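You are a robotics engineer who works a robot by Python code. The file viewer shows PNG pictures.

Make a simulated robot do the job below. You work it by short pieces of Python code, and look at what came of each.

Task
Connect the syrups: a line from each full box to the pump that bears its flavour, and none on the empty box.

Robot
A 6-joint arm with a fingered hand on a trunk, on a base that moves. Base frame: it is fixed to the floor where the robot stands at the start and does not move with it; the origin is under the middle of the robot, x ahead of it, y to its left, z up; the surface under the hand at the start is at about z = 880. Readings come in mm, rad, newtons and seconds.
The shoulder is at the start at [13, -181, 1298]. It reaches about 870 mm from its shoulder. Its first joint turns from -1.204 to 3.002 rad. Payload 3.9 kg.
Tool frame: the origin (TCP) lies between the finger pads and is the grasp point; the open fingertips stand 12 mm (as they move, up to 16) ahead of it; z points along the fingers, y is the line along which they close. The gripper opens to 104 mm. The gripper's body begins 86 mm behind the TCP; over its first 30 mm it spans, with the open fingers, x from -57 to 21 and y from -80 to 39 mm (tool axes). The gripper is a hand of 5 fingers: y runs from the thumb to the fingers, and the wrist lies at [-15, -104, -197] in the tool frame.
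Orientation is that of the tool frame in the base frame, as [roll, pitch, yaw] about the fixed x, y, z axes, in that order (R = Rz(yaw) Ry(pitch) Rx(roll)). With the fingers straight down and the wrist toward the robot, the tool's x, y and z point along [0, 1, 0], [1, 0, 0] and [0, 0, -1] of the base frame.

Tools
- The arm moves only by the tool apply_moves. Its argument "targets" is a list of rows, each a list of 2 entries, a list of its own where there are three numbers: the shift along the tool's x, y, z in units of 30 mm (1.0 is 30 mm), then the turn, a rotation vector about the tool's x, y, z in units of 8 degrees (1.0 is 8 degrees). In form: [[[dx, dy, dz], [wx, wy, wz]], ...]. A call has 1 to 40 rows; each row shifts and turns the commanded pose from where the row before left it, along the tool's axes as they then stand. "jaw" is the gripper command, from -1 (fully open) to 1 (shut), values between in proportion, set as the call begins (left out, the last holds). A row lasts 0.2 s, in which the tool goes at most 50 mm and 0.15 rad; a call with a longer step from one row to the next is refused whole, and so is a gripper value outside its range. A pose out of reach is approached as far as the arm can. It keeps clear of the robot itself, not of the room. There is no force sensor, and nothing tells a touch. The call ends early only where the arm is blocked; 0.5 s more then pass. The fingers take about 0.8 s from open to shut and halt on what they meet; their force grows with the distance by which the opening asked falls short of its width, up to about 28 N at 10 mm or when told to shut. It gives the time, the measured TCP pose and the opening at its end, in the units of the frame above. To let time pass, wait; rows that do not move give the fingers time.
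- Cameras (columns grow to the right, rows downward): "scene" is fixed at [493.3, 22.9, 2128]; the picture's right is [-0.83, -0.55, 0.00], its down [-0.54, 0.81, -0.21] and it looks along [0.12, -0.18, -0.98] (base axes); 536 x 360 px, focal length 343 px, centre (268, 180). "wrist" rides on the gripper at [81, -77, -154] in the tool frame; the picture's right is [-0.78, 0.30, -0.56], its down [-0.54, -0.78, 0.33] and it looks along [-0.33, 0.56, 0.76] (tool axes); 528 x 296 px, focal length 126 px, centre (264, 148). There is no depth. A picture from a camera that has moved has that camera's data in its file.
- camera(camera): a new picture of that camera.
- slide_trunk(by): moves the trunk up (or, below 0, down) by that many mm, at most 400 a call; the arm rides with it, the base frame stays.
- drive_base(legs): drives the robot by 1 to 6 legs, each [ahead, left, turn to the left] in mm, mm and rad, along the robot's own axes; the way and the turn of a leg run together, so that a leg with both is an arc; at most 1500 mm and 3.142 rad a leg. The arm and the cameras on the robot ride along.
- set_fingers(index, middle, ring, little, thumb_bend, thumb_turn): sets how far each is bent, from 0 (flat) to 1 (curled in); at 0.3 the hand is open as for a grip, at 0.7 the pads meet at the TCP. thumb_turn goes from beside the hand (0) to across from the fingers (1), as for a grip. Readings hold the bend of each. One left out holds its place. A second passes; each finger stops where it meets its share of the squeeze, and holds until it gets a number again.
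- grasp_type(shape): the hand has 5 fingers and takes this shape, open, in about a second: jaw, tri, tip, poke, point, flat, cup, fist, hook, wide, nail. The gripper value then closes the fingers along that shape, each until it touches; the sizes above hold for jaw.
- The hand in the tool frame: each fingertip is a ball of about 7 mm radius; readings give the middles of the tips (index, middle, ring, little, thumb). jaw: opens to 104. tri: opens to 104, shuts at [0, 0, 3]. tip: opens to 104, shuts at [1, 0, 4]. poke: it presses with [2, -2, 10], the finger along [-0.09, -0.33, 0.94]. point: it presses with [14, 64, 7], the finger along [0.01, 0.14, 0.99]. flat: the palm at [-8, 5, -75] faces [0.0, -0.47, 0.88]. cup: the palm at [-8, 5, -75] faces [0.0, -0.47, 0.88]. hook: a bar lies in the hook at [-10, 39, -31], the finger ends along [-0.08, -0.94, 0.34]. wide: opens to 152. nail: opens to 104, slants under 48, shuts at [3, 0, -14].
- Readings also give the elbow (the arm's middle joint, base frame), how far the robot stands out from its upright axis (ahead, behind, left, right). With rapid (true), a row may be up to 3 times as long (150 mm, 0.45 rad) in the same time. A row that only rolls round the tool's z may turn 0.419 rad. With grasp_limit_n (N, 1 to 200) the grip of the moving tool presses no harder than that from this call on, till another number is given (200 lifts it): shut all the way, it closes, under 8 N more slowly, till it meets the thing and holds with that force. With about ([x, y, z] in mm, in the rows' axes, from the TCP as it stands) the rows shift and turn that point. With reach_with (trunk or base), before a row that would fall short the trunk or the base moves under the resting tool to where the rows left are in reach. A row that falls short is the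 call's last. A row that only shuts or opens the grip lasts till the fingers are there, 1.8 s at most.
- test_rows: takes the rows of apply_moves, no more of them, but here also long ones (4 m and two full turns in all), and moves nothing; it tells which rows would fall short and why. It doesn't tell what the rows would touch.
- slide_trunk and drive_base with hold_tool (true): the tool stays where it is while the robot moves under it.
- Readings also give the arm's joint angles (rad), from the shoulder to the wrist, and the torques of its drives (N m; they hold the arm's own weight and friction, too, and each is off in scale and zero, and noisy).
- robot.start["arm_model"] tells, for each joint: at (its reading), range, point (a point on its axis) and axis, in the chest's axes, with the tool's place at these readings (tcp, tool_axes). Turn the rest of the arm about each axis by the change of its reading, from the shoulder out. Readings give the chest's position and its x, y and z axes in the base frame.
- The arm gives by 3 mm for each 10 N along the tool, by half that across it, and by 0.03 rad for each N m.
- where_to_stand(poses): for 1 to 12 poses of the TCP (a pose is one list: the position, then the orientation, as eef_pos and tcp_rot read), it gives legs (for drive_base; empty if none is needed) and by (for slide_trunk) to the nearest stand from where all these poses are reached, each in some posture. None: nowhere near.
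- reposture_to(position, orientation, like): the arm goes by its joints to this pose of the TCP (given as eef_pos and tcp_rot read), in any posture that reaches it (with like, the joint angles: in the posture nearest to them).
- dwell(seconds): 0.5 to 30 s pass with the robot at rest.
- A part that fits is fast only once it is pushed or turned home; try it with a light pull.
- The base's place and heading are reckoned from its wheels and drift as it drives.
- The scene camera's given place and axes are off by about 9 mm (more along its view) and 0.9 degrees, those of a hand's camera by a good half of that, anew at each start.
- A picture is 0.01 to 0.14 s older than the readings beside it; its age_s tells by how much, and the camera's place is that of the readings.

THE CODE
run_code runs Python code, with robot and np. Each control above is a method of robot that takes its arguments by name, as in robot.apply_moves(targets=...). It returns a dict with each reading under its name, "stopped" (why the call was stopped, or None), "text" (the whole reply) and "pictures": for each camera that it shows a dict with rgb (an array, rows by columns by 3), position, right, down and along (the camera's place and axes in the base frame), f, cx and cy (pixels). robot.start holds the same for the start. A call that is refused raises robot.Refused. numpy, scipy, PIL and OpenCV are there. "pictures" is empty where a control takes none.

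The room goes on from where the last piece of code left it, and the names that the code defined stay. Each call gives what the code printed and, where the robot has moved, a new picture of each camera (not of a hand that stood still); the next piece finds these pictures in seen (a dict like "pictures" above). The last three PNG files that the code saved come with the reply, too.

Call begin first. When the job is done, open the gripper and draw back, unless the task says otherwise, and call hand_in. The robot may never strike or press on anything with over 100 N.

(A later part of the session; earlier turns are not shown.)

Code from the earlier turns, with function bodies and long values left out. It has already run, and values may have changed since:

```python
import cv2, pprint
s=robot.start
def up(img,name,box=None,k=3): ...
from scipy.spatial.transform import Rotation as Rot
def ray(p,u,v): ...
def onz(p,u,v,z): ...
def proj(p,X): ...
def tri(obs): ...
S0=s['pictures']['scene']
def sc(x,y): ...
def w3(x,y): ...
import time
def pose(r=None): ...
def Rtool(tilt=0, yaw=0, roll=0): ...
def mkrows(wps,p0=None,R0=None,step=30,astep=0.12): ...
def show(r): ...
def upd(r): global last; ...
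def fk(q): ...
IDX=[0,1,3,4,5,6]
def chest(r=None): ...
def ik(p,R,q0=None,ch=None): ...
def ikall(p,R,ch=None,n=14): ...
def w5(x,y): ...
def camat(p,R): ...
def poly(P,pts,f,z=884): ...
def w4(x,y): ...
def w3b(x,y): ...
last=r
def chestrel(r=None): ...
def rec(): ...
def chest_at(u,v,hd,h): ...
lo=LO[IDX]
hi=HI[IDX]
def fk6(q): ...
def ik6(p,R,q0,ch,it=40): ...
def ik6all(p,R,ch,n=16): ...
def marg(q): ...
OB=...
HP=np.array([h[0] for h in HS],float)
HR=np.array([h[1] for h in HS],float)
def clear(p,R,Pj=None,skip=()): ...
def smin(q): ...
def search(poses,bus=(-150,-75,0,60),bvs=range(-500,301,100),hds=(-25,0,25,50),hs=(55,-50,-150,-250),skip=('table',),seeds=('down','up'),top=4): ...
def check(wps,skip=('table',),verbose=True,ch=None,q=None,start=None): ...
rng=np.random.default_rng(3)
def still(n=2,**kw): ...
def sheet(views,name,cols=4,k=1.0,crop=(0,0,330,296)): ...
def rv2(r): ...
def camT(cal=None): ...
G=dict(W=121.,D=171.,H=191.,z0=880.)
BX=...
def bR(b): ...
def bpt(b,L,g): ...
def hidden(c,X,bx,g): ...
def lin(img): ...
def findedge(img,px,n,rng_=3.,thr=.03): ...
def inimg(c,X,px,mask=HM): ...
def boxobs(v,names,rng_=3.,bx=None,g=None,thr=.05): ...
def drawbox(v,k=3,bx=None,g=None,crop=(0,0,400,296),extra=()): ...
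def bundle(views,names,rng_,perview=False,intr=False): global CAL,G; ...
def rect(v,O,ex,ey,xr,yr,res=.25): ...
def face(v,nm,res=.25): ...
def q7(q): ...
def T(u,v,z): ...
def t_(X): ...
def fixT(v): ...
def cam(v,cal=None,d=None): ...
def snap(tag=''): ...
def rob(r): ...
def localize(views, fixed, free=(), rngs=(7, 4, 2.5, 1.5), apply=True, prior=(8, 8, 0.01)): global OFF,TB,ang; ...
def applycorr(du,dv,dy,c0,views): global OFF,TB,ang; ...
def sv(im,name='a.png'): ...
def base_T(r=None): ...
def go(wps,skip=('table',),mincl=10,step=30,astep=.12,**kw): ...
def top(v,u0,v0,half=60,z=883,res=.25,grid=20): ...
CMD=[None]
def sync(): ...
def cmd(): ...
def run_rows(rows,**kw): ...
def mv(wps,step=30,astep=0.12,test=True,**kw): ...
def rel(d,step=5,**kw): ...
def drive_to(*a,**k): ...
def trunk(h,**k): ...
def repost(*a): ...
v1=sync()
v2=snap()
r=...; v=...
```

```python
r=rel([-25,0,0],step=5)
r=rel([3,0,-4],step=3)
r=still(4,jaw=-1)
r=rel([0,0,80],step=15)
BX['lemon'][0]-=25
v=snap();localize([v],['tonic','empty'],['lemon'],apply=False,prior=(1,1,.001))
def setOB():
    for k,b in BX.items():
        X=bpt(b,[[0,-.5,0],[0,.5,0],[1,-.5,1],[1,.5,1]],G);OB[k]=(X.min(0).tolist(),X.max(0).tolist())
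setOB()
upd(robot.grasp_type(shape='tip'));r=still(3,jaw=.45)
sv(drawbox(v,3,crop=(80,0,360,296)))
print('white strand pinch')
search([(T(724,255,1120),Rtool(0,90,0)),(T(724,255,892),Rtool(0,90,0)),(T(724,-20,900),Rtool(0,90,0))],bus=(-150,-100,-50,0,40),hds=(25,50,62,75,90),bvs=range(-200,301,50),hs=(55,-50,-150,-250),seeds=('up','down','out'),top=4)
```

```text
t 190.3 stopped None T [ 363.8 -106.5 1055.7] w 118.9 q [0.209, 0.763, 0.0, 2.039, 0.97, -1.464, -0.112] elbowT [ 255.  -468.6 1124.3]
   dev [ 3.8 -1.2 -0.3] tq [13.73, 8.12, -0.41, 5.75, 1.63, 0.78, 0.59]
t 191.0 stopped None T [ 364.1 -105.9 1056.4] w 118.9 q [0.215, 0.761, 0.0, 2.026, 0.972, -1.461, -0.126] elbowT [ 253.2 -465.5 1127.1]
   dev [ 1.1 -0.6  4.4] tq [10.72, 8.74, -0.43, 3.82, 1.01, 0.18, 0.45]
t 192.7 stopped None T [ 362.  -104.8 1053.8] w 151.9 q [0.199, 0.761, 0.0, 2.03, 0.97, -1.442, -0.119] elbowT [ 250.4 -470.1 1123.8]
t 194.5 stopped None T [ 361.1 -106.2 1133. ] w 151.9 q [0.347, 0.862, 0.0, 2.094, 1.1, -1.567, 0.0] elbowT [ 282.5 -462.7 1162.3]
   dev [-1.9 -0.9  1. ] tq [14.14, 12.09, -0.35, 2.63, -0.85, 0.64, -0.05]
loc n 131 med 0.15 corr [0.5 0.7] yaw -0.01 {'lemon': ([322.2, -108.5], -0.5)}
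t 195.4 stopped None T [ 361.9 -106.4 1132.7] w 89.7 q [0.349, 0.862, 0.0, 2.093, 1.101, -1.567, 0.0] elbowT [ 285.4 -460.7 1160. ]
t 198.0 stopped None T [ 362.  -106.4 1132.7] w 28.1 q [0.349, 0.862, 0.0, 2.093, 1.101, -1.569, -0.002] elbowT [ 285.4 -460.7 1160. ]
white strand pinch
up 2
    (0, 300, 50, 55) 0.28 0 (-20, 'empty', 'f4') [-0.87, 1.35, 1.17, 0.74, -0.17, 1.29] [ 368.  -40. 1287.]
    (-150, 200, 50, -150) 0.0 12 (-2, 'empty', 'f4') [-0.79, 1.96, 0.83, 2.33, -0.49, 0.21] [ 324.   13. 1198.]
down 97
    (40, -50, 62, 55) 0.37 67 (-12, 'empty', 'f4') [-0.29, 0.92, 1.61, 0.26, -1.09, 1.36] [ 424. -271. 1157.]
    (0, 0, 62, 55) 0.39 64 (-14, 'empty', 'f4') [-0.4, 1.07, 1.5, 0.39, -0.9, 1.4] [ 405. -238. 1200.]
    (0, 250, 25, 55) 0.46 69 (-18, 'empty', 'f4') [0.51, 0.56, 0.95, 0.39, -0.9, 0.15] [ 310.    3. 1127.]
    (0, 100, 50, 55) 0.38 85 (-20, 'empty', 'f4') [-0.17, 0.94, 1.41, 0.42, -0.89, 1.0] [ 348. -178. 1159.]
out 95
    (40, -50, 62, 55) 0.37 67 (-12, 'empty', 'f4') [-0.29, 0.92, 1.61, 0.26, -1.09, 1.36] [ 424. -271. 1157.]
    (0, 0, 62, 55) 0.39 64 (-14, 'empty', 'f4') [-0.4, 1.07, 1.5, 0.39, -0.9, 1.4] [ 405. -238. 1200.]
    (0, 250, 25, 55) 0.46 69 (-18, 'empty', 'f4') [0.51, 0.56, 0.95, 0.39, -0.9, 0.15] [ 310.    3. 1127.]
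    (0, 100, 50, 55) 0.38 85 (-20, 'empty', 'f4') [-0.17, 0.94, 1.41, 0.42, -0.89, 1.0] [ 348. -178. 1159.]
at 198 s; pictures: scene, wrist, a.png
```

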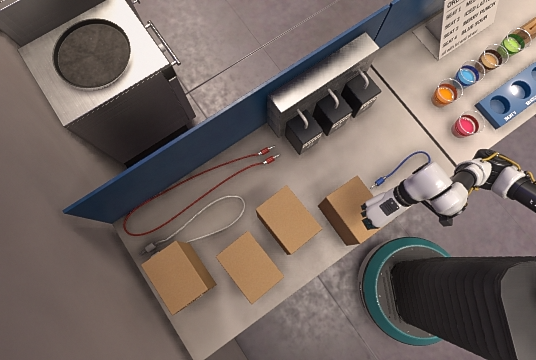

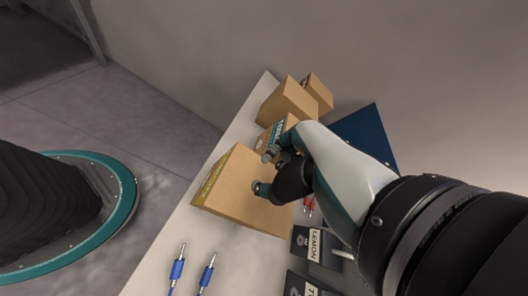

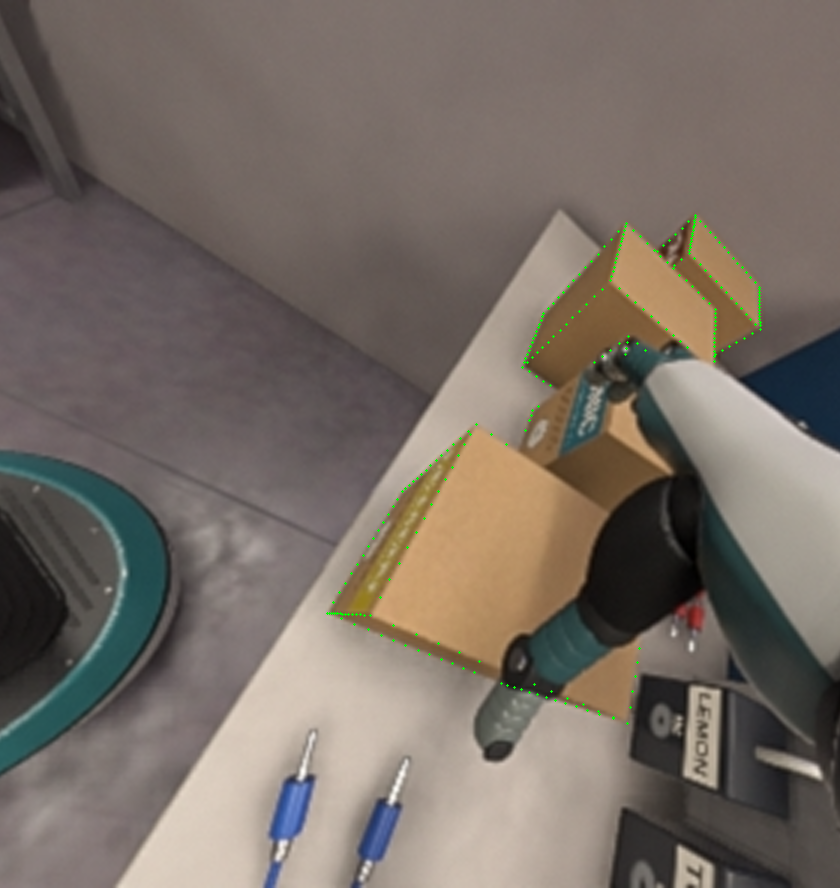

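```python
def overlay(S,r,box,k=5):
    im=cv2.resize(S['rgb'],None,fx=k,fy=k,interpolation=cv2.INTER_CUBIC);c,Cm=chest(r);q=np.array(r['joint angles'])[IDX]
    pp,RR,P,A=fk6(q);P=P@Cm.T+c;A=A@Cm.T;p,R=pose(r)
    def circ(X,rad,col):
        px=proj(S,X);z=(X-S['position'])@S['along'];cv2.circle(im,tuple(((px+.5)*k).astype(int).tolist()),int(rad/z*S['f']*k),col,1)
    for X,rad in zip(HP@R.T+p,HR): circ(X,rad,(0,255,0))
    for a,rad in zip((0,.2,.4,.6,.8),[72,58,48,42,48]): circ(P[2]+(P[4]-P[2])*a,rad,(255,255,0))
    for X,a in zip(P,A):
        circ(X,4,(255,0,0));cv2.line(im,tuple(((proj(S,X)+.5)*k).astype(int).tolist()),tuple(((proj(S,X+40*a)+.5)*k).astype(int).tolist()),(255,0,0),1)
    return im[box[1]*k:box[3]*k,box[0]*k:box[2]*k]
sv(overlay(seen['scene'],last,(340,120,536,260),7),'a.png')
sv(overlay(S0,s,(340,120,536,240),7),'b.png')
```

```text
at 198 s; pictures: a.png, b.png
```

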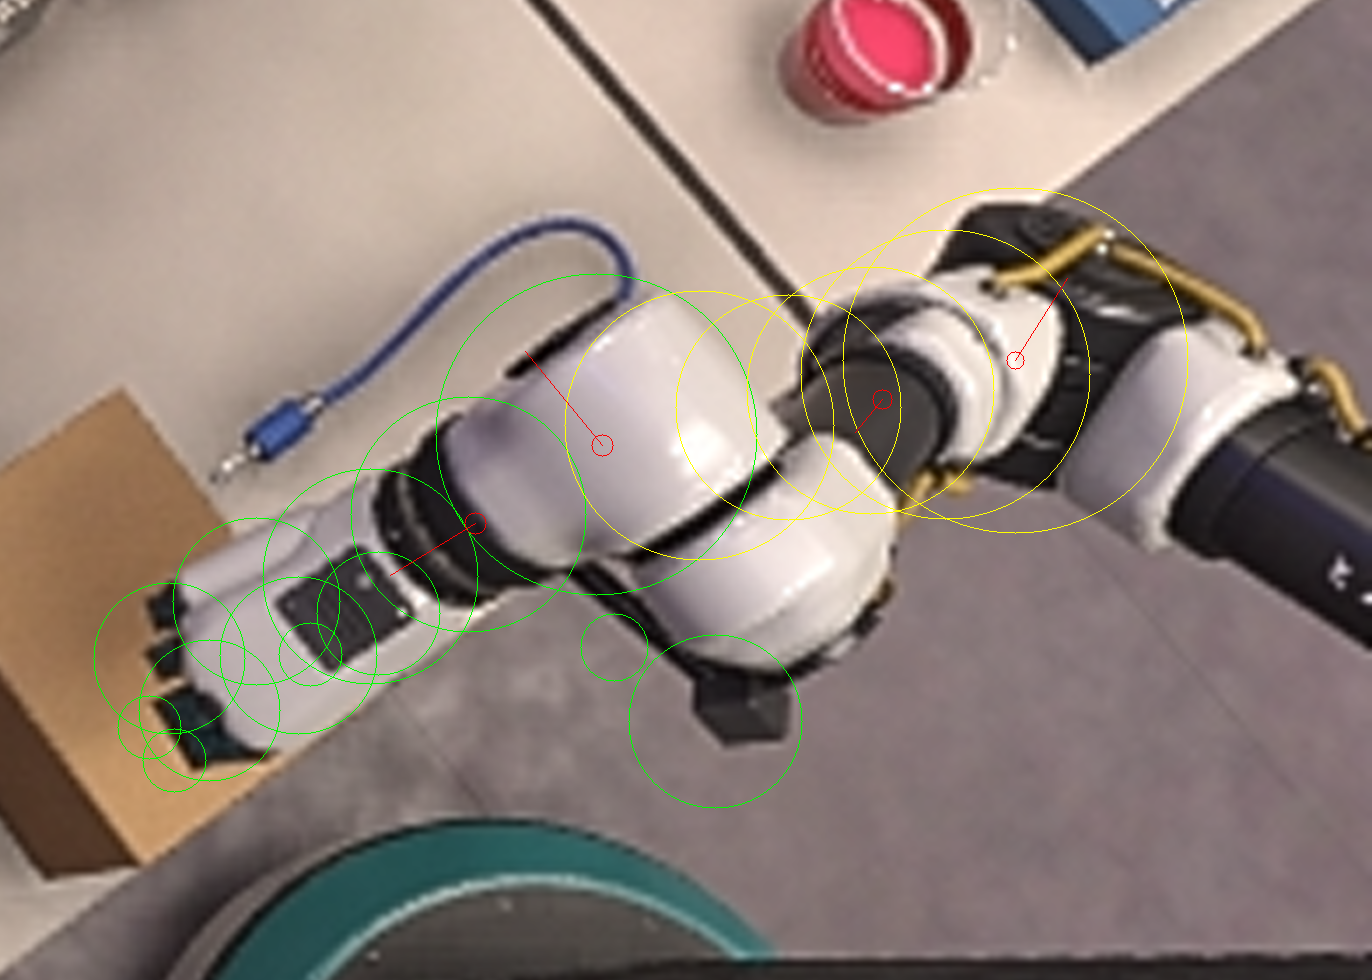

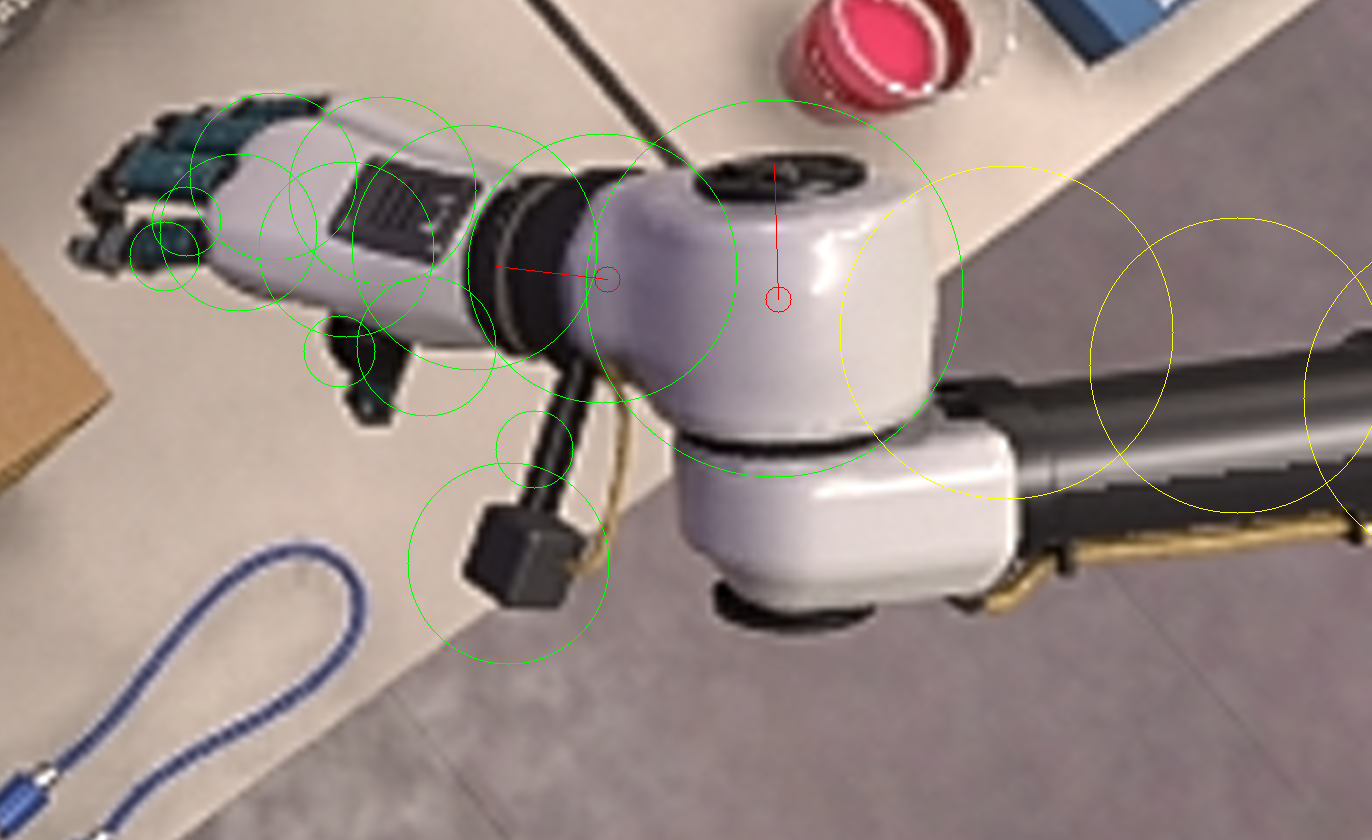

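```python
def ik6(p,R,q0,ch,it=40):
    c,Cm=ch;pl=Cm.T@(p-c);Rl=Cm.T@R;q=np.array(q0,float)
    if len(q)==7:q=q[IDX]
    for k in range(it):
        a,b,P,A=fk6(q)
        e=np.r_[pl-a,300*cv2.Rodrigues(Rl@b.T)[0].ravel()]
        if np.linalg.norm(e)<.3:break
        J=np.r_[np.cross(A,a-P).T,300*A.T]
        dq=np.linalg.solve(J.T@J+100*np.eye(6),J.T@e);m=np.abs(dq).max()
        q=np.clip(q+dq*min(1,.5/m),lo,hi)
    return q,np.linalg.norm(e),t_(np.r_[P,P+A]@Cm.T+c)
HS=[((-32,20,-55),28),((-3,20,-55),26),((-30,-10,-90),30),((-5,-10,-90),28),((-15,-40,-120),36),((2,-52,-72),24),((-15,-70,-153),36),((-15,-88,-176),40),((87,-85,-165),23),((50,-78,-160),10),((3,-35,-30),13),((5,35,-25),13),((-11,35,-25),13)]
HP=np.array([h[0] for h in HS],float);HR=np.array([h[1] for h in HS],float)
def armsph(Pj):
    P=Pj[:6];A=Pj[6:]-P;foot=P[3]+A[3]*((P[4]-P[3])@A[3])
    pts=[P[4]+A[4]*15,P[4]-A[4]*30,P[4]-A[4]*72,foot-A[3]*45-A[4]*22]+[P[3]+(foot-P[3])*a for a in (0,.2,.4,.6)]+[P[2]]+[P[1]+(P[2]-P[1])*a for a in (.5,.75)]
    return np.array(pts),np.array([48,46,46,40,48,38,36,36,72,50,55.]),['w1','w2','w3','w4','f0','f1','f2','f3','elbow','u1','u2']
def clear(p,R,Pj=None,skip=()):
    pts=t_(HP@R.T+p);rad=HR;nm=['h%d'%i for i in range(len(HR))]
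    if Pj is not None:
        a,b,c=armsph(Pj);pts=np.r_[pts,a];rad=np.r_[rad,b];nm+=c
    best=(1e9,)
    for k,(a,b) in OB.items():
        d=np.linalg.norm(np.maximum(0,np.maximum(np.array(a)-pts,pts-np.array(b))),axis=1)-rad
        if k in skip: d[[0,1,5,10,11,12]]=999
        i=d.argmin()
        if d[i]<best[0]: best=(round(d[i]),k,nm[i])
    return best
def repost(p,R,seed):
    q,e,Pj=ik6(p,R,seed,chest());print('target q',np.round(q,2).tolist(),'e %.1f'%e,'m %.2f'%marg(q))
    q0=np.array(last['joint angles'])[IDX];c,Cm=chest();cl=(999,)
    for a in np.linspace(0,1,25):
        pp,RR,P,A=fk6(q0+(q-q0)*a);cl=min(cl,clear(Cm@pp+c,Cm@RR,t_(np.r_[P,P+A]@Cm.T+c)))
    print('joint-line clearance',cl)
    if e>1 or cl[0]<30: print('not moved');return None
    CMD[0]=None
    return upd(robot.reposture_to(position=list(map(float,p)),orientation=list(map(float,Rot.from_matrix(R).as_euler('xyz'))),like=q7(q)))
OB['left']=([-2000,612,0],[2000,700,2500]);OB['table']=([298,-2000,850],[868,596,880])
for nm,poses in [('strand yaw90',[(724,255,892,0,90,0)]),('strand yaw90 roll12',[(724,255,892,0,90,12)]),('apex yaw0',[(660,163,892,0,0,0)]),('apex yaw180',[(660,163,892,0,180,0)]),('apex yaw45',[(693,174,892,0,45,0)]),('apex yaw130',[(632,180,892,0,135,0)]),('red2',[(735,-12,893,0,82,0)])]:
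    print('==',nm)
    search([(T(*a[:3]),Rtool(*a[3:])) for a in poses],bus=(-100,-30,40),hds=(0,25,50,75,100),bvs=range(-400,301,100),hs=(55,-50,-150),seeds=('up','out'),top=2)
```

```text
== strand yaw90
up 24
    (40, 0, 75, -50) 0.24 90 (-21, 'empty', 'w3') [-0.91, 2.02, 1.68, 0.89, -0.8, 2.28] [ 540.   29. 1309.]
    (40, 200, 50, -150) 0.51 73 (-33, 'empty', 'w3') [-0.42, 1.94, 2.0, 0.86, -0.97, 1.86] [ 496.  -13. 1231.]
out 82
    (-100, 100, 50, -150) 0.66 81 (-40, 'empty', 'w4') [1.1, 0.43, 0.88, -0.1, -1.35, 0.57] [ 342.  133. 1001.]
    (-100, 200, 50, -150) 0.57 94 (-40, 'empty', 'w4') [0.86, 0.67, 1.17, 0.17, -1.44, 0.56] [349. 139. 972.]
== strand yaw90 roll12
up 25
    (40, 200, 50, -150) 0.47 84 (-1, 'empty', 'w4') [-0.45, 2.1, 1.87, 1.31, -0.8, 1.61] [ 497.   24. 1268.]
    (40, 0, 75, -50) 0.25 75 (5, 'empty', 'w3') [-0.91, 2.08, 1.57, 1.34, -0.64, 1.91] [ 535.   43. 1319.]
out 58
    (40, 0, 75, -50) 0.25 74 (5, 'empty', 'w3') [-0.91, 2.08, 1.57, 1.34, -0.65, 1.91] [ 535.   43. 1319.]
    (40, 200, 25, 55) 0.38 57 (0, 'empty', 'f3') [0.85, -0.02, 0.6, -0.22, -1.06, 0.52] [ 368.  163. 1160.]
== apex yaw0
up 24
    (-100, 300, 50, -150) 0.34 71 (-24, 'empty', 'w4') [-0.8, 2.23, 1.26, 1.9, -1.29, 2.4] [ 380.  188. 1243.]
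    (-30, 300, 50, -150) 0.33 57 (-18, 'empty', 'w4') [-0.42, 1.94, 1.69, 1.54, -1.56, 2.67] [ 427.   87. 1231.]
out 31
    (-100, 300, 50, -150) 0.34 71 (-24, 'empty', 'w4') [-0.8, 2.23, 1.26, 1.9, -1.29, 2.4] [ 380.  188. 1243.]
    (-30, 0, 75, -150) 0.21 72 (-19, 'empty', 'w3') [-0.67, 2.16, 1.39, 2.02, -1.49, 2.79] [ 458.   72. 1252.]
== apex yaw180
up 21
    (40, 200, 50, 55) 1.02 79 (-23, 'tonic', 'h8') [-0.13, 1.06, 1.45, 1.63, -0.98, -1.03] [ 412.  -84. 1192.]
    (-30, 200, 50, -50) 0.79 61 (-23, 'tonic', 'h8') [0.16, 1.18, 1.32, 1.7, -1.22, -1.02] [ 384.  -60. 1126.]
out 78
    (40, -200, 75, 55) 0.96 81 (-23, 'tonic', 'h8') [0.42, 0.67, 1.07, 0.99, -1.05, -0.67] [ 449. -158. 1132.]
    (40, -100, 50, 55) 0.69 76 (-23, 'tonic', 'h8') [0.69, 0.29, 0.92, 0.74, -1.22, -0.95] [ 402.  -92. 1131.]
== apex yaw45
up 26
    (-30, 200, 50, -150) 0.44 89 (-46, 'empty', 'w3') [-0.55, 2.13, 1.8, 1.29, -1.15, 2.31] [ 434.   40. 1264.]
    (40, 100, 75, 55) 0.36 73 (-46, 'empty', 'w3') [-0.31, 0.94, 1.61, 0.39, -1.65, 2.18] [ 466.  -32. 1161.]
out 79
    (-100, 200, 50, -50) 0.52 80 (-40, 'empty', 'w4') [0.73, 0.57, 0.9, -0.19, -1.49, 1.31] [ 317.  140. 1053.]
    (-30, 0, 75, 55) 0.48 74 (-40, 'empty', 'w4') [0.39, 0.65, 0.9, -0.03, -1.53, 1.77] [ 373.   38. 1124.]
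== apex yaw130
up 36
    (-100, 300, 50, 55) 1.09 66 (-40, 'tonic', 'h7') [-0.07, 1.05, 1.19, 1.34, -0.71, -0.39] [ 277.   25. 1191.]
    (-30, -200, 75, -150) 0.49 79 (-46, 'tonic', 'w3') [-0.58, 2.07, 1.67, 1.07, -0.46, 1.41] [ 465. -158. 1248.]
out 118
    (-100, -100, 75, 55) 0.97 74 (-40, 'tonic', 'h7') [0.31, 0.76, 1.0, 0.61, -0.82, 0.19] [ 323.  -94. 1138.]
    (-100, 100, 25, -50) 0.49 78 (-40, 'tonic', 'h7') [0.96, 0.09, 0.86, 0.32, -1.18, -0.43] [ 262.   40. 1072.]
== red2
up 39
    (40, -300, 75, -150) 0.53 83 (-1, 'tonic', 'w2') [-0.52, 2.03, 1.74, 1.16, -1.07, 2.09] [ 538. -272. 1246.]
    (40, -100, 50, -150) 0.32 112 (0, 'tonic', 'w2') [-0.58, 2.25, 1.92, 1.02, -0.84, 2.13] [ 502. -226. 1285.]
out 100
    (40, 0, 50, -50) 0.29 81 (2, 'tonic', 'w2') [-0.86, 1.97, 1.81, 0.66, -0.77, 2.2] [ 501. -201. 1307.]
    (40, -100, 75, 55) 0.57 46 (-8, 'tonic', 'w2') [-0.58, 1.16, 1.6, 0.39, -1.07, 1.87] [ 496. -259. 1230.]
at 198 s; pictures: none, as the robot has not moved
```

```python
SEEDS={'down':[.6,.4,1.1,.1,-1.3,.8],'up':[-.5,2.1,1.6,1.2,-.9,1.6],'downF':[.6,.5,1.,-2.2,1.3,-1.8],'downF2':[.6,.3,1.,2.5,1.4,-1.5],'upF':[-.5,2.1,1.5,-1.6,.8,-1.5],'upF2':[-.5,2.1,1.5,-1.,.8,1.8]}
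def rsearch(posefun,N=1500,bu=(-150,40),bv=(-500,300),hd=(-10,110),h=(-200,55),skip=('table',),seeds=None,top=3,clcap=25):
    out={}
    for i in range(N):
        st=(rng.uniform(*bu),rng.uniform(*bv),rng.uniform(*hd),rng.choice([55,0,-50,-100,-150,-200]) if h is None else rng.uniform(*h))
        poses,par,pen=posefun()
        ch=chest_at(*st);sh=ch[0]+ch[1]@[40,-177,0]
        if any(np.linalg.norm(p+R@[-15,-104,-197]-sh)>650 for p,R in poses): continue
        for sd in (seeds or SEEDS):
            q=SEEDS[sd];m=9;cl=(99,);ok=True;sm=999;qs=[]
            for p,R in poses:
                q,e,Pj=ik6(p,R,q,ch,18)
                if e>1 or (qs and np.abs(q-qs[-1]).max()>1.6): ok=False;break
                qs.append(q);m=min(m,marg(q));cl=min(cl,clear(p,R,Pj,skip));sm=min(sm,smin(q))
            if ok:
                key=('up' if qs[0][1]>1.5 else 'down')+('F' if qs[0][4]>0 else '')
                out.setdefault(key,[]).append((min(m,.25)*80+2*min(cl[0],clcap)+min(sm,50)*.4-pen,np.round(st).tolist(),np.round(par).tolist(),round(float(m),2),round(sm),cl,np.round(qs[0],2).tolist()))
    for k,l in out.items():
        l.sort(key=lambda a:-a[0]);print(k,len(l));seen_=set();n=0
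        for a in l:
            if tuple(a[1]) in seen_: continue
            seen_.add(tuple(a[1]));print('    %.0f'%a[0],*a[1:]);n+=1
            if n>=top: break
def pf(P,yw,tl=(-20,25),rl=(0,25),wt=1.):
    def f():
        t,r=rng.uniform(*tl),rng.uniform(*rl)
        return [(T(*P),Rtool(t,yw,r))],(t,r),wt*abs(r)+.2*abs(t)
    return f
t0=time.time()
print('W1 direct');rsearch(pf((718,523,894),90,rl=(10,35)),1500,bv=(0,310))
print('strand');rsearch(pf((724,255,893),90,rl=(0,15),wt=2),1000,bv=(-200,310))
print('R2');rsearch(pf((735,-12,894),82,rl=(0,20)),800)
print(time.time()-t0)
```

```text
W1 direct
down 128
    -4 [-36.0, 262.0, 71.0, -41.0] [17.0, 30.0] 0.4 14 (2, 'cola', 'f0') [0.99, 0.77, 0.44, 0.55, -1.31, 0.71]
    -5 [4.0, 240.0, 79.0, 42.0] [14.0, 26.0] 0.78 50 (-8, 'cola', 'w3') [0.45, 0.84, 0.82, 0.72, -1.2, 0.97]
    -8 [-27.0, 282.0, 81.0, -12.0] [13.0, 27.0] 0.78 44 (-8, 'cola', 'w3') [0.21, 1.1, 0.97, 1.04, -1.23, 1.01]
downF 105
    42 [-27.0, 282.0, 81.0, -12.0] [13.0, 27.0] 0.42 44 (17, 'left', 'h8') [0.35, 1.15, 0.5, -1.99, 1.15, -2.58]
    40 [4.0, 240.0, 79.0, 42.0] [14.0, 26.0] 0.38 43 (16, 'cola', 'w1') [0.55, 0.96, 0.42, -2.24, 1.06, -2.55]
    34 [25.0, 221.0, 95.0, 18.0] [19.0, 30.0] 0.39 13 (21, 'cola', 'w1') [-0.76, 1.4, 0.79, -0.86, 0.68, -2.45]
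upF 55
    39 [23.0, 192.0, 85.0, -63.0] [21.0, 34.0] 0.12 41 (32, 'cola', 'w1') [-1.03, 1.82, 0.88, -0.32, 0.71, -2.54]
    37 [-36.0, 191.0, 81.0, -141.0] [17.0, 28.0] 0.18 42 (19, 'cola', 'w1') [-0.98, 1.95, 0.63, -0.31, 0.93, -2.6]
    37 [2.0, 106.0, 89.0, -160.0] [24.0, 34.0] 0.31 36 (21, 'empty', 'elbow') [-0.84, 1.86, 0.61, -0.34, 0.99, -2.46]
up 49
    -1 [11.0, 233.0, 66.0, -189.0] [8.0, 29.0] 0.1 63 (1, 'cola', 'w3') [-0.76, 2.46, 1.09, 2.66, -0.89, 0.9]
    -2 [23.0, 192.0, 85.0, -63.0] [21.0, 34.0] 0.19 22 (6, 'cola', 'w3') [-0.96, 2.0, 1.07, 2.67, -0.61, 0.94]
    -4 [2.0, 106.0, 89.0, -160.0] [24.0, 34.0] 0.18 24 (6, 'cola', 'w3') [-0.76, 2.02, 0.83, 2.69, -0.89, 0.97]
strand
down 273
    18 [-36.0, 180.0, 35.0, 29.0] [24.0, 12.0] 0.33 13 (11, 'empty', 'f3') [1.0, 0.29, 0.36, 0.38, -0.84, 0.41]
    16 [-107.0, 84.0, 81.0, 16.0] [25.0, 15.0] 0.54 17 (12, 'tonic', 'f3') [0.26, 1.09, 0.57, 1.21, -0.8, 0.66]
    14 [-100.0, 298.0, 58.0, 28.0] [24.0, 8.0] 0.65 31 (1, 'tonic', 'w1') [0.39, 0.96, 0.68, 1.12, -0.79, 0.36]
up 85
    17 [-40.0, 83.0, 81.0, -10.0] [-1.0, 15.0] 0.14 29 (12, 'empty', 'w3') [-1.01, 1.81, 1.24, 1.61, -0.55, 1.41]
    14 [-146.0, 285.0, 58.0, -181.0] [-1.0, 9.0] 0.42 27 (1, 'empty', 'w4') [-0.73, 2.09, 0.92, 2.19, -0.72, 0.56]
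    13 [-13.0, 79.0, 62.0, -198.0] [-1.0, 13.0] 0.39 73 (0, 'empty', 'w4') [-0.4, 2.18, 1.59, 1.68, -0.86, 1.39]
downF 168
    70 [-74.0, 58.0, 77.0, -4.0] [5.0, 4.0] 0.49 65 (20, 'tonic', 'f3') [0.27, 1.12, 0.74, -2.37, 0.94, -2.39]
    70 [-23.0, -45.0, 86.0, 43.0] [10.0, 9.0] 0.57 61 (32, 'tonic', 'w1') [0.2, 1.09, 0.66, -2.29, 0.87, -2.25]
    70 [-16.0, 234.0, 61.0, 8.0] [7.0, 9.0] 0.61 73 (34, 'tonic', 'f3') [-0.08, 1.22, 1.08, -2.08, 0.89, -2.39]
upF 97
    81 [13.0, -135.0, 87.0, -123.0] [-2.0, 4.0] 0.31 66 (26, 'empty', 'w1') [-0.84, 2.09, 0.91, -1.24, 0.83, -1.92]
    74 [-31.0, 115.0, 59.0, -178.0] [7.0, 3.0] 0.51 75 (20, 'empty', 'w1') [-0.42, 2.05, 1.31, -1.49, 0.69, -1.99]
    72 [27.0, -71.0, 79.0, -176.0] [8.0, 6.0] 0.72 47 (24, 'tonic', 'w1') [-0.2, 1.85, 1.29, -1.71, 0.99, -1.77]
R2
down 173
    46 [-12.0, -449.0, 103.0, -27.0] [12.0, 5.0] 0.88 35 (10, 'lemon', 'f1') [0.01, 1.17, 0.91, 0.7, -1.06, 1.6]
    34 [22.0, -324.0, 77.0, -76.0] [13.0, 13.0] 0.54 79 (5, 'rack', 'h0') [0.39, 0.91, 1.35, 0.51, -1.47, 1.39]
    26 [-15.0, 105.0, 34.0, 37.0] [3.0, 15.0] 0.61 48 (1, 'tonic', 'w4') [0.8, 0.47, 0.64, 0.22, -1.13, 0.42]
up 47
    56 [33.0, -317.0, 78.0, -86.0] [7.0, 6.0] 0.38 78 (12, 'rack', 'h0') [-0.78, 2.02, 1.58, 1.21, -0.77, 2.16]
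    54 [-25.0, -274.0, 63.0, -166.0] [10.0, 5.0] 0.21 69 (12, 'rack', 'h0') [-0.72, 2.36, 1.48, 1.52, -0.59, 1.94]
    52 [-0.0, 43.0, 42.0, -134.0] [7.0, 5.0] 0.55 85 (9, 'tonic', 'w3') [-0.55, 2.01, 1.75, 1.07, -0.64, 1.74]
downF 93
    67 [-37.0, 72.0, 59.0, 25.0] [-10.0, 11.0] 0.38 71 (20, 'rack', 'h0') [0.23, 1.1, 0.8, -2.44, 1.1, -2.62]
    63 [32.0, 294.0, 37.0, 10.0] [-17.0, 8.0] 0.16 88 (21, 'tonic', 'w1') [0.2, 1.08, 1.01, -2.52, 1.09, -2.84]
    62 [38.0, -272.0, 83.0, -22.0] [-8.0, 13.0] 0.4 78 (18, 'rack', 'h0') [0.24, 1.16, 1.01, -2.47, 1.45, -2.09]
upF 46
    60 [-0.0, 43.0, 42.0, -134.0] [7.0, 5.0] 0.45 70 (13, 'tonic', 'w1') [-0.61, 2.11, 1.34, -1.39, 0.53, -2.08]
    57 [-25.0, -274.0, 63.0, -166.0] [10.0, 5.0] 0.24 79 (12, 'rack', 'h0') [-0.78, 2.33, 1.05, -1.07, 0.64, -1.9]
    56 [33.0, -317.0, 78.0, -86.0] [7.0, 6.0] 0.3 72 (12, 'rack', 'h0') [-0.85, 2.09, 1.14, -1.39, 0.68, -1.58]
35.27326679229736
at 198 s; pictures: none, as the robot has not moved
```

```python
def pf2(lst,tl=(15,25),rl=(0,25),wt=.3):
    def f():
        t,r=rng.uniform(*tl),rng.uniform(*rl)
        return [(T(*P),Rtool(t,yw,r*k)) for P,yw,k in lst],(t,r),wt*abs(r)
    return f
t0=time.time()
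print('blue A -> pump1');rsearch(pf2([((438,-283,895),92,0),((540,-270,960),50,.5),((625,-153,925),0,1),((668,-153,925),0,1)]),1200,bu=(-300,40),bv=(-700,200),skip=('table','p1'),top=2)
print('white -> pump2');rsearch(pf2([((590,-200,895),85,0),((590,-270,950),45,.5),((668,-281,925),0,1)]),1000,bu=(-200,40),bv=(-700,200),skip=('table','p2'),top=2)
print('tonic');rsearch(pf2([((360,78,925),3,1),((402,80,925),3,1)]),800,bu=(-400,0),bv=(-400,310),skip=('table','tonic'),top=2)
print('cola');rsearch(pf2([((415,461,925),0,1),((458,461,925),0,1)],rl=(10,35)),800,bu=(-400,0),bv=(-200,310),skip=('table','cola'),top=2)
print(time.time()-t0)
```

```text
blue A -> pump1
down 35
    -8 [19.0, 111.0, -3.0, 40.0] [18.0, 6.0] 0.24 71 (-23, 'lemon', 'f0') [-0.04, 0.75, 1.72, 1.06, -0.98, 0.03]
    -15 [0.0, -46.0, 1.0, 38.0] [17.0, 19.0] 0.11 50 (-19, 'lemon', 'f0') [-0.06, 0.33, 1.97, 0.52, -1.2, 0.2]
white -> pump2
down 144
    23 [-60.0, -412.0, 47.0, 53.0] [24.0, 18.0] 0.51 62 (-6, 'lemon', 'h8') [0.37, 0.16, 1.26, -0.16, -0.94, 1.1]
    21 [-51.0, -337.0, 45.0, 12.0] [24.0, 22.0] 0.34 114 (-6, 'lemon', 'h8') [0.24, 0.27, 1.58, -0.01, -1.11, 1.04]
downF 19
    16 [-4.0, -142.0, 40.0, 46.0] [16.0, 21.0] 0.27 65 (-9, 'lemon', 'h8') [-0.22, 1.02, 1.68, -2.59, 0.83, -1.95]
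    15 [-52.0, -31.0, 35.0, 37.0] [16.0, 23.0] 0.28 55 (-9, 'lemon', 'h8') [-0.17, 1.09, 1.36, -2.17, 0.61, -2.44]
up 6
    4 [-139.0, 34.0, 27.0, -165.0] [20.0, 14.0] 0.09 44 (-8, 'lemon', 'h8') [-0.43, 1.94, 1.64, 1.43, -0.3, 1.14]
    3 [-179.0, -293.0, 51.0, -183.0] [22.0, 10.0] 0.07 64 (-10, 'lemon', 'w3') [-0.38, 1.92, 1.75, 0.91, -0.59, 1.97]
upF 23
    28 [4.0, -578.0, 80.0, -119.0] [25.0, 15.0] 0.37 66 (-4, 'lemon', 'h8') [-0.58, 2.16, 1.71, -2.16, 0.79, -0.57]
    23 [-125.0, -353.0, 56.0, -191.0] [24.0, 12.0] 0.24 48 (-6, 'lemon', 'h8') [-0.17, 1.91, 1.6, -1.9, 0.68, -1.5]
tonic
down 93
    86 [-284.0, 303.0, 32.0, 37.0] [21.0, 5.0] 0.34 119 (24, 'empty', 'w2') [0.21, 0.5, 1.5, -0.14, -1.67, 2.1]
    85 [-222.0, -266.0, 65.0, 40.0] [23.0, 15.0] 0.25 50 (27, 'tonic', 'h3') [0.77, 0.07, 0.79, -0.45, -1.74, 2.74]
upF 171
    85 [-320.0, -252.0, 85.0, -193.0] [23.0, 15.0] 0.49 79 (27, 'tonic', 'h3') [-0.33, 2.04, 1.17, -1.43, 1.5, -0.25]
    85 [-290.0, -4.0, 61.0, -156.0] [23.0, 16.0] 0.54 56 (27, 'tonic', 'h3') [-0.18, 1.94, 1.7, -1.7, 1.46, -0.14]
downF 82
    85 [-256.0, -114.0, 81.0, 8.0] [25.0, 17.0] 0.35 63 (30, 'tonic', 'h3') [-0.21, 1.31, 1.56, -2.25, 1.65, 0.01]
    84 [-215.0, -54.0, 75.0, 54.0] [22.0, 19.0] 0.4 81 (26, 'tonic', 'h3') [-0.28, 1.19, 1.69, -2.35, 1.61, 0.02]
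up 2
    64 [-379.0, 308.0, 32.0, -144.0] [17.0, 21.0] 0.18 60 (18, 'tonic', 'h3') [-0.57, 2.22, 1.55, 1.75, -0.87, 2.51]
    64 [-282.0, 269.0, 31.0, -180.0] [16.0, 19.0] 0.22 56 (16, 'tonic', 'h3') [-0.11, 1.96, 2.04, 1.43, -1.33, 2.78]
cola
down 60
    81 [-340.0, 277.0, 71.0, 41.0] [24.0, 31.0] 0.25 55 (32, 'cola', 'h3') [0.35, 0.74, 1.13, 0.34, -1.51, 2.75]
    80 [-221.0, 181.0, 57.0, 48.0] [21.0, 34.0] 0.32 83 (28, 'cola', 'h3') [0.62, 0.17, 1.09, -0.14, -1.6, 2.68]
downF 41
    82 [-243.0, 298.0, 78.0, 46.0] [25.0, 27.0] 0.65 61 (34, 'cola', 'h3') [-0.33, 1.33, 1.43, -2.17, 1.31, 0.01]
    80 [-315.0, 282.0, 70.0, -94.0] [22.0, 33.0] 0.37 70 (30, 'cola', 'h3') [0.31, 1.26, 1.3, -2.24, 1.63, -0.43]
upF 111
    86 [-219.0, 266.0, 67.0, -187.0] [25.0, 14.0] 0.3 116 (33, 'cola', 'h3') [-0.35, 2.27, 1.58, -1.36, 1.36, -0.02]
    85 [-260.0, 40.0, 97.0, -146.0] [23.0, 17.0] 0.29 50 (31, 'cola', 'h3') [-0.64, 1.99, 0.85, -1.27, 1.42, -0.27]
up 3
    63 [-370.0, 237.0, 76.0, -191.0] [19.0, 24.0] 0.05 46 (24, 'cola', 'h3') [-0.27, 1.96, 1.36, 1.69, -1.36, 2.95]
    51 [-370.0, 257.0, 83.0, -122.0] [18.0, 16.0] 0.06 24 (21, 'left', 'w3') [-0.3, 1.7, 1.29, 1.43, -1.5, 2.95]
69.9661054611206
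at 198 s; pictures: none, as the robot has not moved
```

```python
def f():
    t,r=rng.uniform(0,10),rng.uniform(0,5)
    return [(T(722,240,893),Rtool(t,90,r)),(T(722,240,1000),Rtool(t,90,r)),(T(700,240,1120),Rtool(t,90,r)),(T(700,60,1000),Rtool(t,90,r)),(T(650,-60,1000),Rtool(t,90,r))],(t,r),r
rsearch(f,2500,bu=(-100,30),bv=(-300,250),hd=(40,100),h=(-220,-50),seeds=('upF',),top=6)
print('pump1');rsearch(pf2([((620,-153,925),0,1),((668,-153,925),0,1),((600,-220,960),20,1)]),2000,bu=(-200,40),bv=(-700,200),skip=('table','p1'),top=3,seeds=('upF','downF'))
```

```text
pump1
downF 6
    49 [28.0, -260.0, 54.0, -2.0] [21.0, 24.0] 0.05 57 (16, 'lemon', 'w1') [0.27, 0.74, 1.7, -2.77, 1.96, -0.49]
    40 [32.0, -205.0, 53.0, 41.0] [21.0, 18.0] 0.01 54 (12, 'lemon', 'w1') [0.14, 0.76, 1.68, -2.82, 1.91, -0.52]
    30 [-1.0, -481.0, 82.0, 4.0] [23.0, 23.0] 0.07 44 (7, 'lemon', 'w1') [0.39, 0.88, 1.26, -2.75, 1.85, -0.27]
upF 50
    73 [-28.0, -455.0, 72.0, -115.0] [18.0, 25.0] 0.22 62 (21, 'lemon', 'w1') [-0.79, 2.34, 1.24, -0.99, 1.05, -0.22]
    71 [2.0, -618.0, 89.0, -195.0] [16.0, 22.0] 0.3 67 (19, 'p1', 'h3') [-0.64, 2.26, 0.91, -0.93, 1.41, -0.32]
    69 [-125.0, -190.0, 51.0, -157.0] [16.0, 16.0] 0.2 62 (19, 'p1', 'h3') [-0.66, 2.32, 1.16, -1.1, 1.15, -0.68]
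at 198 s; pictures: none, as the robot has not moved
```

```python
def f():
    t,r=rng.uniform(0,10),rng.uniform(0,5)
    return [(T(722,240,893),Rtool(t,90,r)),(T(722,240,1000),Rtool(t,90,r)),(T(720,240,1100),Rtool(t,90,r))],(t,r),r
rsearch(f,2500,bu=(-100,30),bv=(-300,250),hd=(40,100),h=(-220,-50),seeds=('upF',),top=6)
```

```text
upF 552
    86 [-57.0, 156.0, 58.0, -92.0] [4.0, 4.0] 0.26 56 (25, 'empty', 'w1') [-0.89, 2.09, 1.08, -1.16, 0.45, -2.23]
    86 [-82.0, 112.0, 61.0, -218.0] [1.0, 4.0] 0.31 71 (26, 'empty', 'w1') [-0.34, 2.04, 1.08, -1.33, 0.85, -2.32]
    86 [-49.0, 239.0, 53.0, -138.0] [5.0, 4.0] 0.49 55 (25, 'tonic', 'w1') [-0.48, 1.9, 1.22, -1.45, 0.63, -2.3]
    86 [-44.0, 62.0, 64.0, -158.0] [1.0, 4.0] 0.34 75 (25, 'empty', 'w1') [-0.62, 2.13, 1.14, -1.32, 0.7, -2.08]
    86 [-45.0, 213.0, 50.0, -137.0] [3.0, 4.0] 0.37 67 (26, 'empty', 'w1') [-0.69, 2.13, 1.2, -1.22, 0.52, -2.29]
    86 [-76.0, 57.0, 61.0, -186.0] [5.0, 4.0] 0.27 72 (26, 'tonic', 'w1') [-0.64, 2.17, 1.01, -1.07, 0.67, -2.29]
downF 9
    53 [-68.0, -73.0, 88.0, -64.0] [2.0, 2.0] 0.42 27 (12, 'tonic', 'elbow') [0.26, 1.28, 0.76, -2.37, 1.07, -2.22]
    38 [-64.0, -48.0, 83.0, -53.0] [9.0, 3.0] 0.53 38 (3, 'lemon', 'elbow') [0.26, 1.22, 0.83, -2.33, 1.01, -2.22]
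    33 [-5.0, -212.0, 99.0, -62.0] [9.0, 2.0] 0.48 21 (3, 'tonic', 'w1') [0.23, 1.28, 0.77, -2.38, 1.05, -1.98]
    24 [-55.0, -105.0, 89.0, -74.0] [8.0, 3.0] 0.44 26 (-2, 'lemon', 'elbow') [0.24, 1.29, 0.8, -2.3, 1.04, -2.15]
    21 [-30.0, -93.0, 88.0, -80.0] [0.0, 3.0] 0.29 35 (-5, 'lemon', 'elbow') [0.25, 1.3, 0.93, -2.39, 1.22, -2.12]
    15 [-91.0, -35.0, 83.0, -76.0] [6.0, 5.0] 0.24 46 (-9, 'tonic', 'elbow') [0.45, 1.22, 0.68, -2.38, 1.06, -2.4]
at 198 s; pictures: none, as the robot has not moved
```

```python
r=go([(T(380,-130,1260),Rtool(-10,170,0))])
for P,yw in [((480,-100,1280),120),((500,-150,1300),100),((520,-100,1250),110)]:
    print(P,yw,[(np.round(q,2).tolist(),round(float(marg(q)),2),round(smin(q))) for q,Pj in ik6all(T(*P),Rtool(0,yw,0),chest(),24)])
```

```text
check ok True margin 0.09 sv 55 (94, 'lemon', 'h11', [365.0, -110.0, 1151.0]) q [0.66, 0.88, 2.18, 1.02, -1.91, 0.15] elbow [ 311. -415. 1203.]
t 200.1 stopped None T [ 379.3 -130.3 1258.8] w 28.4 q [0.67, 0.845, 0.0, 2.19, 0.997, -1.944, 0.15] elbowT [ 310.4 -405.1 1197.4]
   dev [-0.7 -0.3 -1.2] tq [16.17, 9.96, -0.43, 1.51, -1.03, 0.46, -0.05]
(480, -100, 1280) 120 [([0.98, 0.81, 1.54, -2.68, 1.94, -2.84], 0.07, 127), ([-0.34, 2.46, 1.86, 1.62, -0.65, 1.29], 0.1, 78), ([-0.39, 2.41, 1.44, -1.12, 0.72, -2.44], 0.16, 106)]
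(500, -150, 1300) 100 [([-0.32, 2.39, 1.44, -1.29, 0.95, -2.1], 0.18, 119), ([-0.27, 2.41, 1.87, 1.58, -0.93, 1.53], 0.16, 97)]
(520, -100, 1250) 110 [([0.96, 0.48, 1.52, 0.03, -1.93, 0.43], 0.08, 122), ([-0.54, 2.43, 1.31, -1.13, 0.72, -2.31], 0.13, 102), ([-0.49, 2.48, 1.74, 1.59, -0.67, 1.44], 0.09, 80)]
at 200 s; pictures: scene, wrist
```

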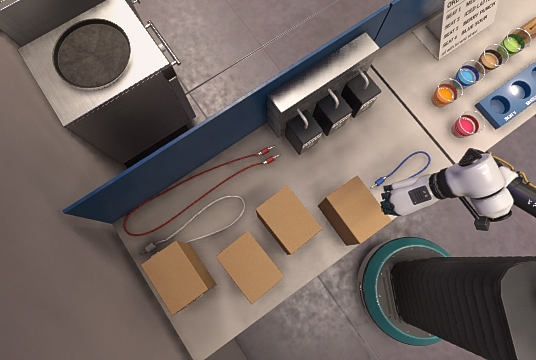

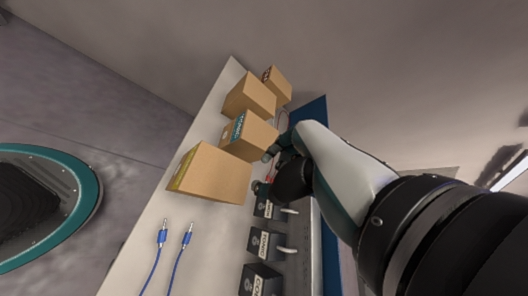

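```python
r=repost(T(520,-170,1320),Rtool(0,100,0),[-0.32, 2.39, 1.44, -1.29, 0.95, -2.1])
if r and not r['stopped']:
    r=trunk(-160,hold_tool=True);print(r['text'][:200],chestrel(),r['trunk travel left (down, up)'],r['stands out'])
```

```text
target q [-0.27, 2.34, 1.37, -1.29, 1.0, -2.2] e 0.0 m 0.23
joint-line clearance (196, 'lemon', 'elbow')
t 205.5 stopped None T [ 519.7 -170.8 1319.9] w 28.5 q [-0.272, 2.353, 0.0, 1.379, -1.279, 1.005, -2.189] elbowT [ 265.9 -458.7 1568.8]
t 209.1 stopped None T [ 520.8 -168.1 1320.9] w 28.5 q [-0.103, 2.546, 0.0, 0.962, -0.951, 1.326, -2.592] elbowT [ 230.1 -419.8 1425.9]
time: 209.1
eef_pos: [427.0, -337.6, 1320.9]
tcp_rot: [-3.137, -0.002, 1.373]
grip_width: 28.5
shape: tip
bend: [0.59, 0.93, 0.95, 0.96, 0.59, 1.0]
fingertips: [[0.3, 21.2, 4.0], [-8.9, -3.8, -47.5],  (array([  -6.3,   -5.9, 1164. ]), array([0. , 0.1, 0. ])) [-267.0, 190.0] [521.0, 305.0, 288.0, 559.0]
at 209 s; pictures: scene, wrist
```

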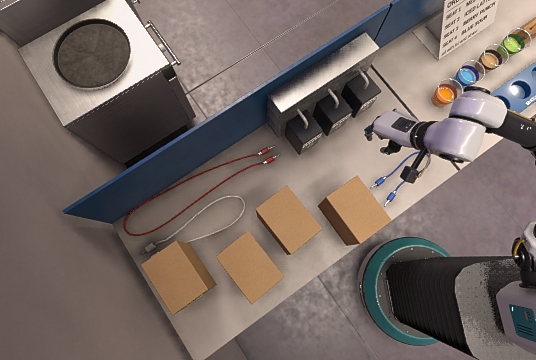

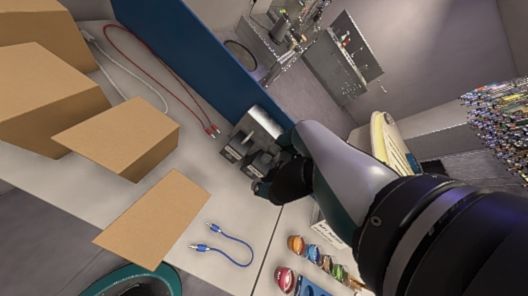

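```python
r=go([(T(540,-170,1180),Rtool(2,92,4))])
r=trunk(-160,hold_tool=True)
drive_to(-44,62,63)
v1=sync();localize([v1],['lemon','tonic','empty'])
check([(T(722,240,1100),Rtool(2,90,4)),(T(722,240,893),Rtool(2,90,4))])
```

```text
check ok True margin 0.05 sv 109 (131, 'lemon', 'h10', [540.0, -170.0, 1180.0]) q [-0.15, 2.36, 1.21, -1.17, 1.17, -2.26] elbow [ 271. -442. 1381.]
t 211.3 stopped None T [ 541.8 -172.6 1179.4] w 28.5 q [-0.134, 2.36, 0.0, 1.234, -1.178, 1.171, -2.25] elbowT [ 270.6 -445.4 1383.2]
   dev [ 1.8 -2.6 -0.6] tq [13.89, 15.59, -0.54, -4.0, 0.22, -0.42, -0.05]
t 212.6 stopped None T [ 542.  -173.  1179.4] w 28.5 q [-0.07, 2.384, 0.0, 1.19, -1.143, 1.225, -2.304] elbowT [ 267.6 -441.9 1359.7]
t 216.5 stopped None T [ 643.6  258.9 1179. ] w 28.5 q [-0.07, 2.384, 0.0, 1.19, -1.143, 1.225, -2.302] elbowT [ 374.8  -16.4 1364. ]
base [-42.6  58.9  63.2]
loc n 75 med 0.24 corr [ 0. -0.] yaw -0.35 {}
check ok True margin 0.22 sv 76 (24, 'empty', 'w1', [722.0, 240.0, 893.0]) q [-0.61, 2.14, 1.15, -1.31, 0.7, -2.07] elbow [ 451.   21. 1243.]
at 217 s; pictures: scene, wrist
```

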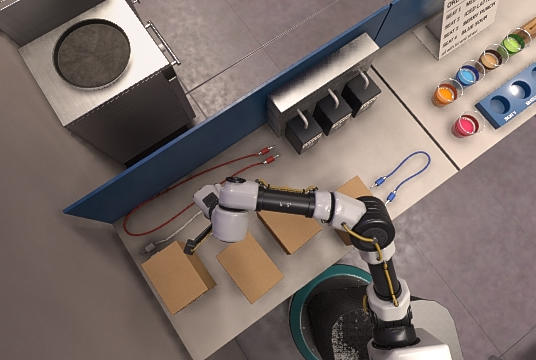

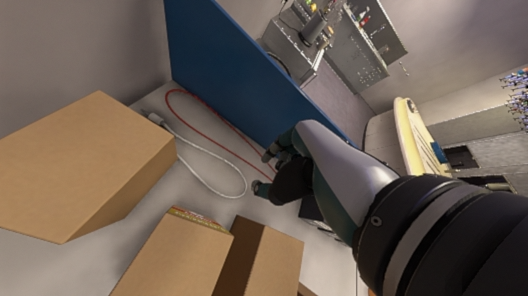

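```python
r=go([(T(722,240,1100),Rtool(2,90,4))])
v2=snap()
r=go([(T(722,240,990),Rtool(2,90,4))],step=15)
v3=snap()
localize([v1,v2,v3],['tonic','empty'],['cola'])
setOB()
sv(np.hstack([top(v2,720,280,130,883,.4,20),top(v3,720,280,130,883,.4,20)]))
sv(drawbox(v2,3),'b.png')
```

```text
check ok True margin 0.22 sv 91 (94, 'back', 'h0', [722.0, 240.0, 1100.0]) q [-0.28, 2.25, 1.0, -1.16, 1.09, -2.37] elbow [ 416.    2. 1311.]
t 217.9 stopped None T [ 719.3  239.  1101.2] w 28.5 q [-0.265, 2.264, 0.0, 1.028, -1.173, 1.098, -2.344] elbowT [ 414.6   -1.5 1312.9]
   dev [-2.7 -1.   1.2] tq [14.58, 17.89, -0.43, -3.68, 0.29, -0.41, -0.01]
check ok True margin 0.33 sv 85 (85, 'tonic', 'h6', [722.0, 240.0, 990.0]) q [-0.39, 2.16, 1.14, -1.3, 0.91, -2.19] elbow [ 437.   -2. 1275.]
t 220.8 stopped None T [721.3 240.1 991.6] w 28.5 q [-0.374, 2.164, 0.0, 1.161, -1.312, 0.92, -2.169] elbowT [ 436.2   -4.9 1281. ]
   dev [-0.7  0.1  1.6] tq [15.41, 17.78, -0.39, -3.33, 0.29, -0.39, -0.03]
loc n 274 med 0.18 corr [0.8 0.7] yaw 0.09 {'cola': ([476.8, 463.2], 0.5)}
at 221 s; pictures: scene, wrist, a.png, b.png
```

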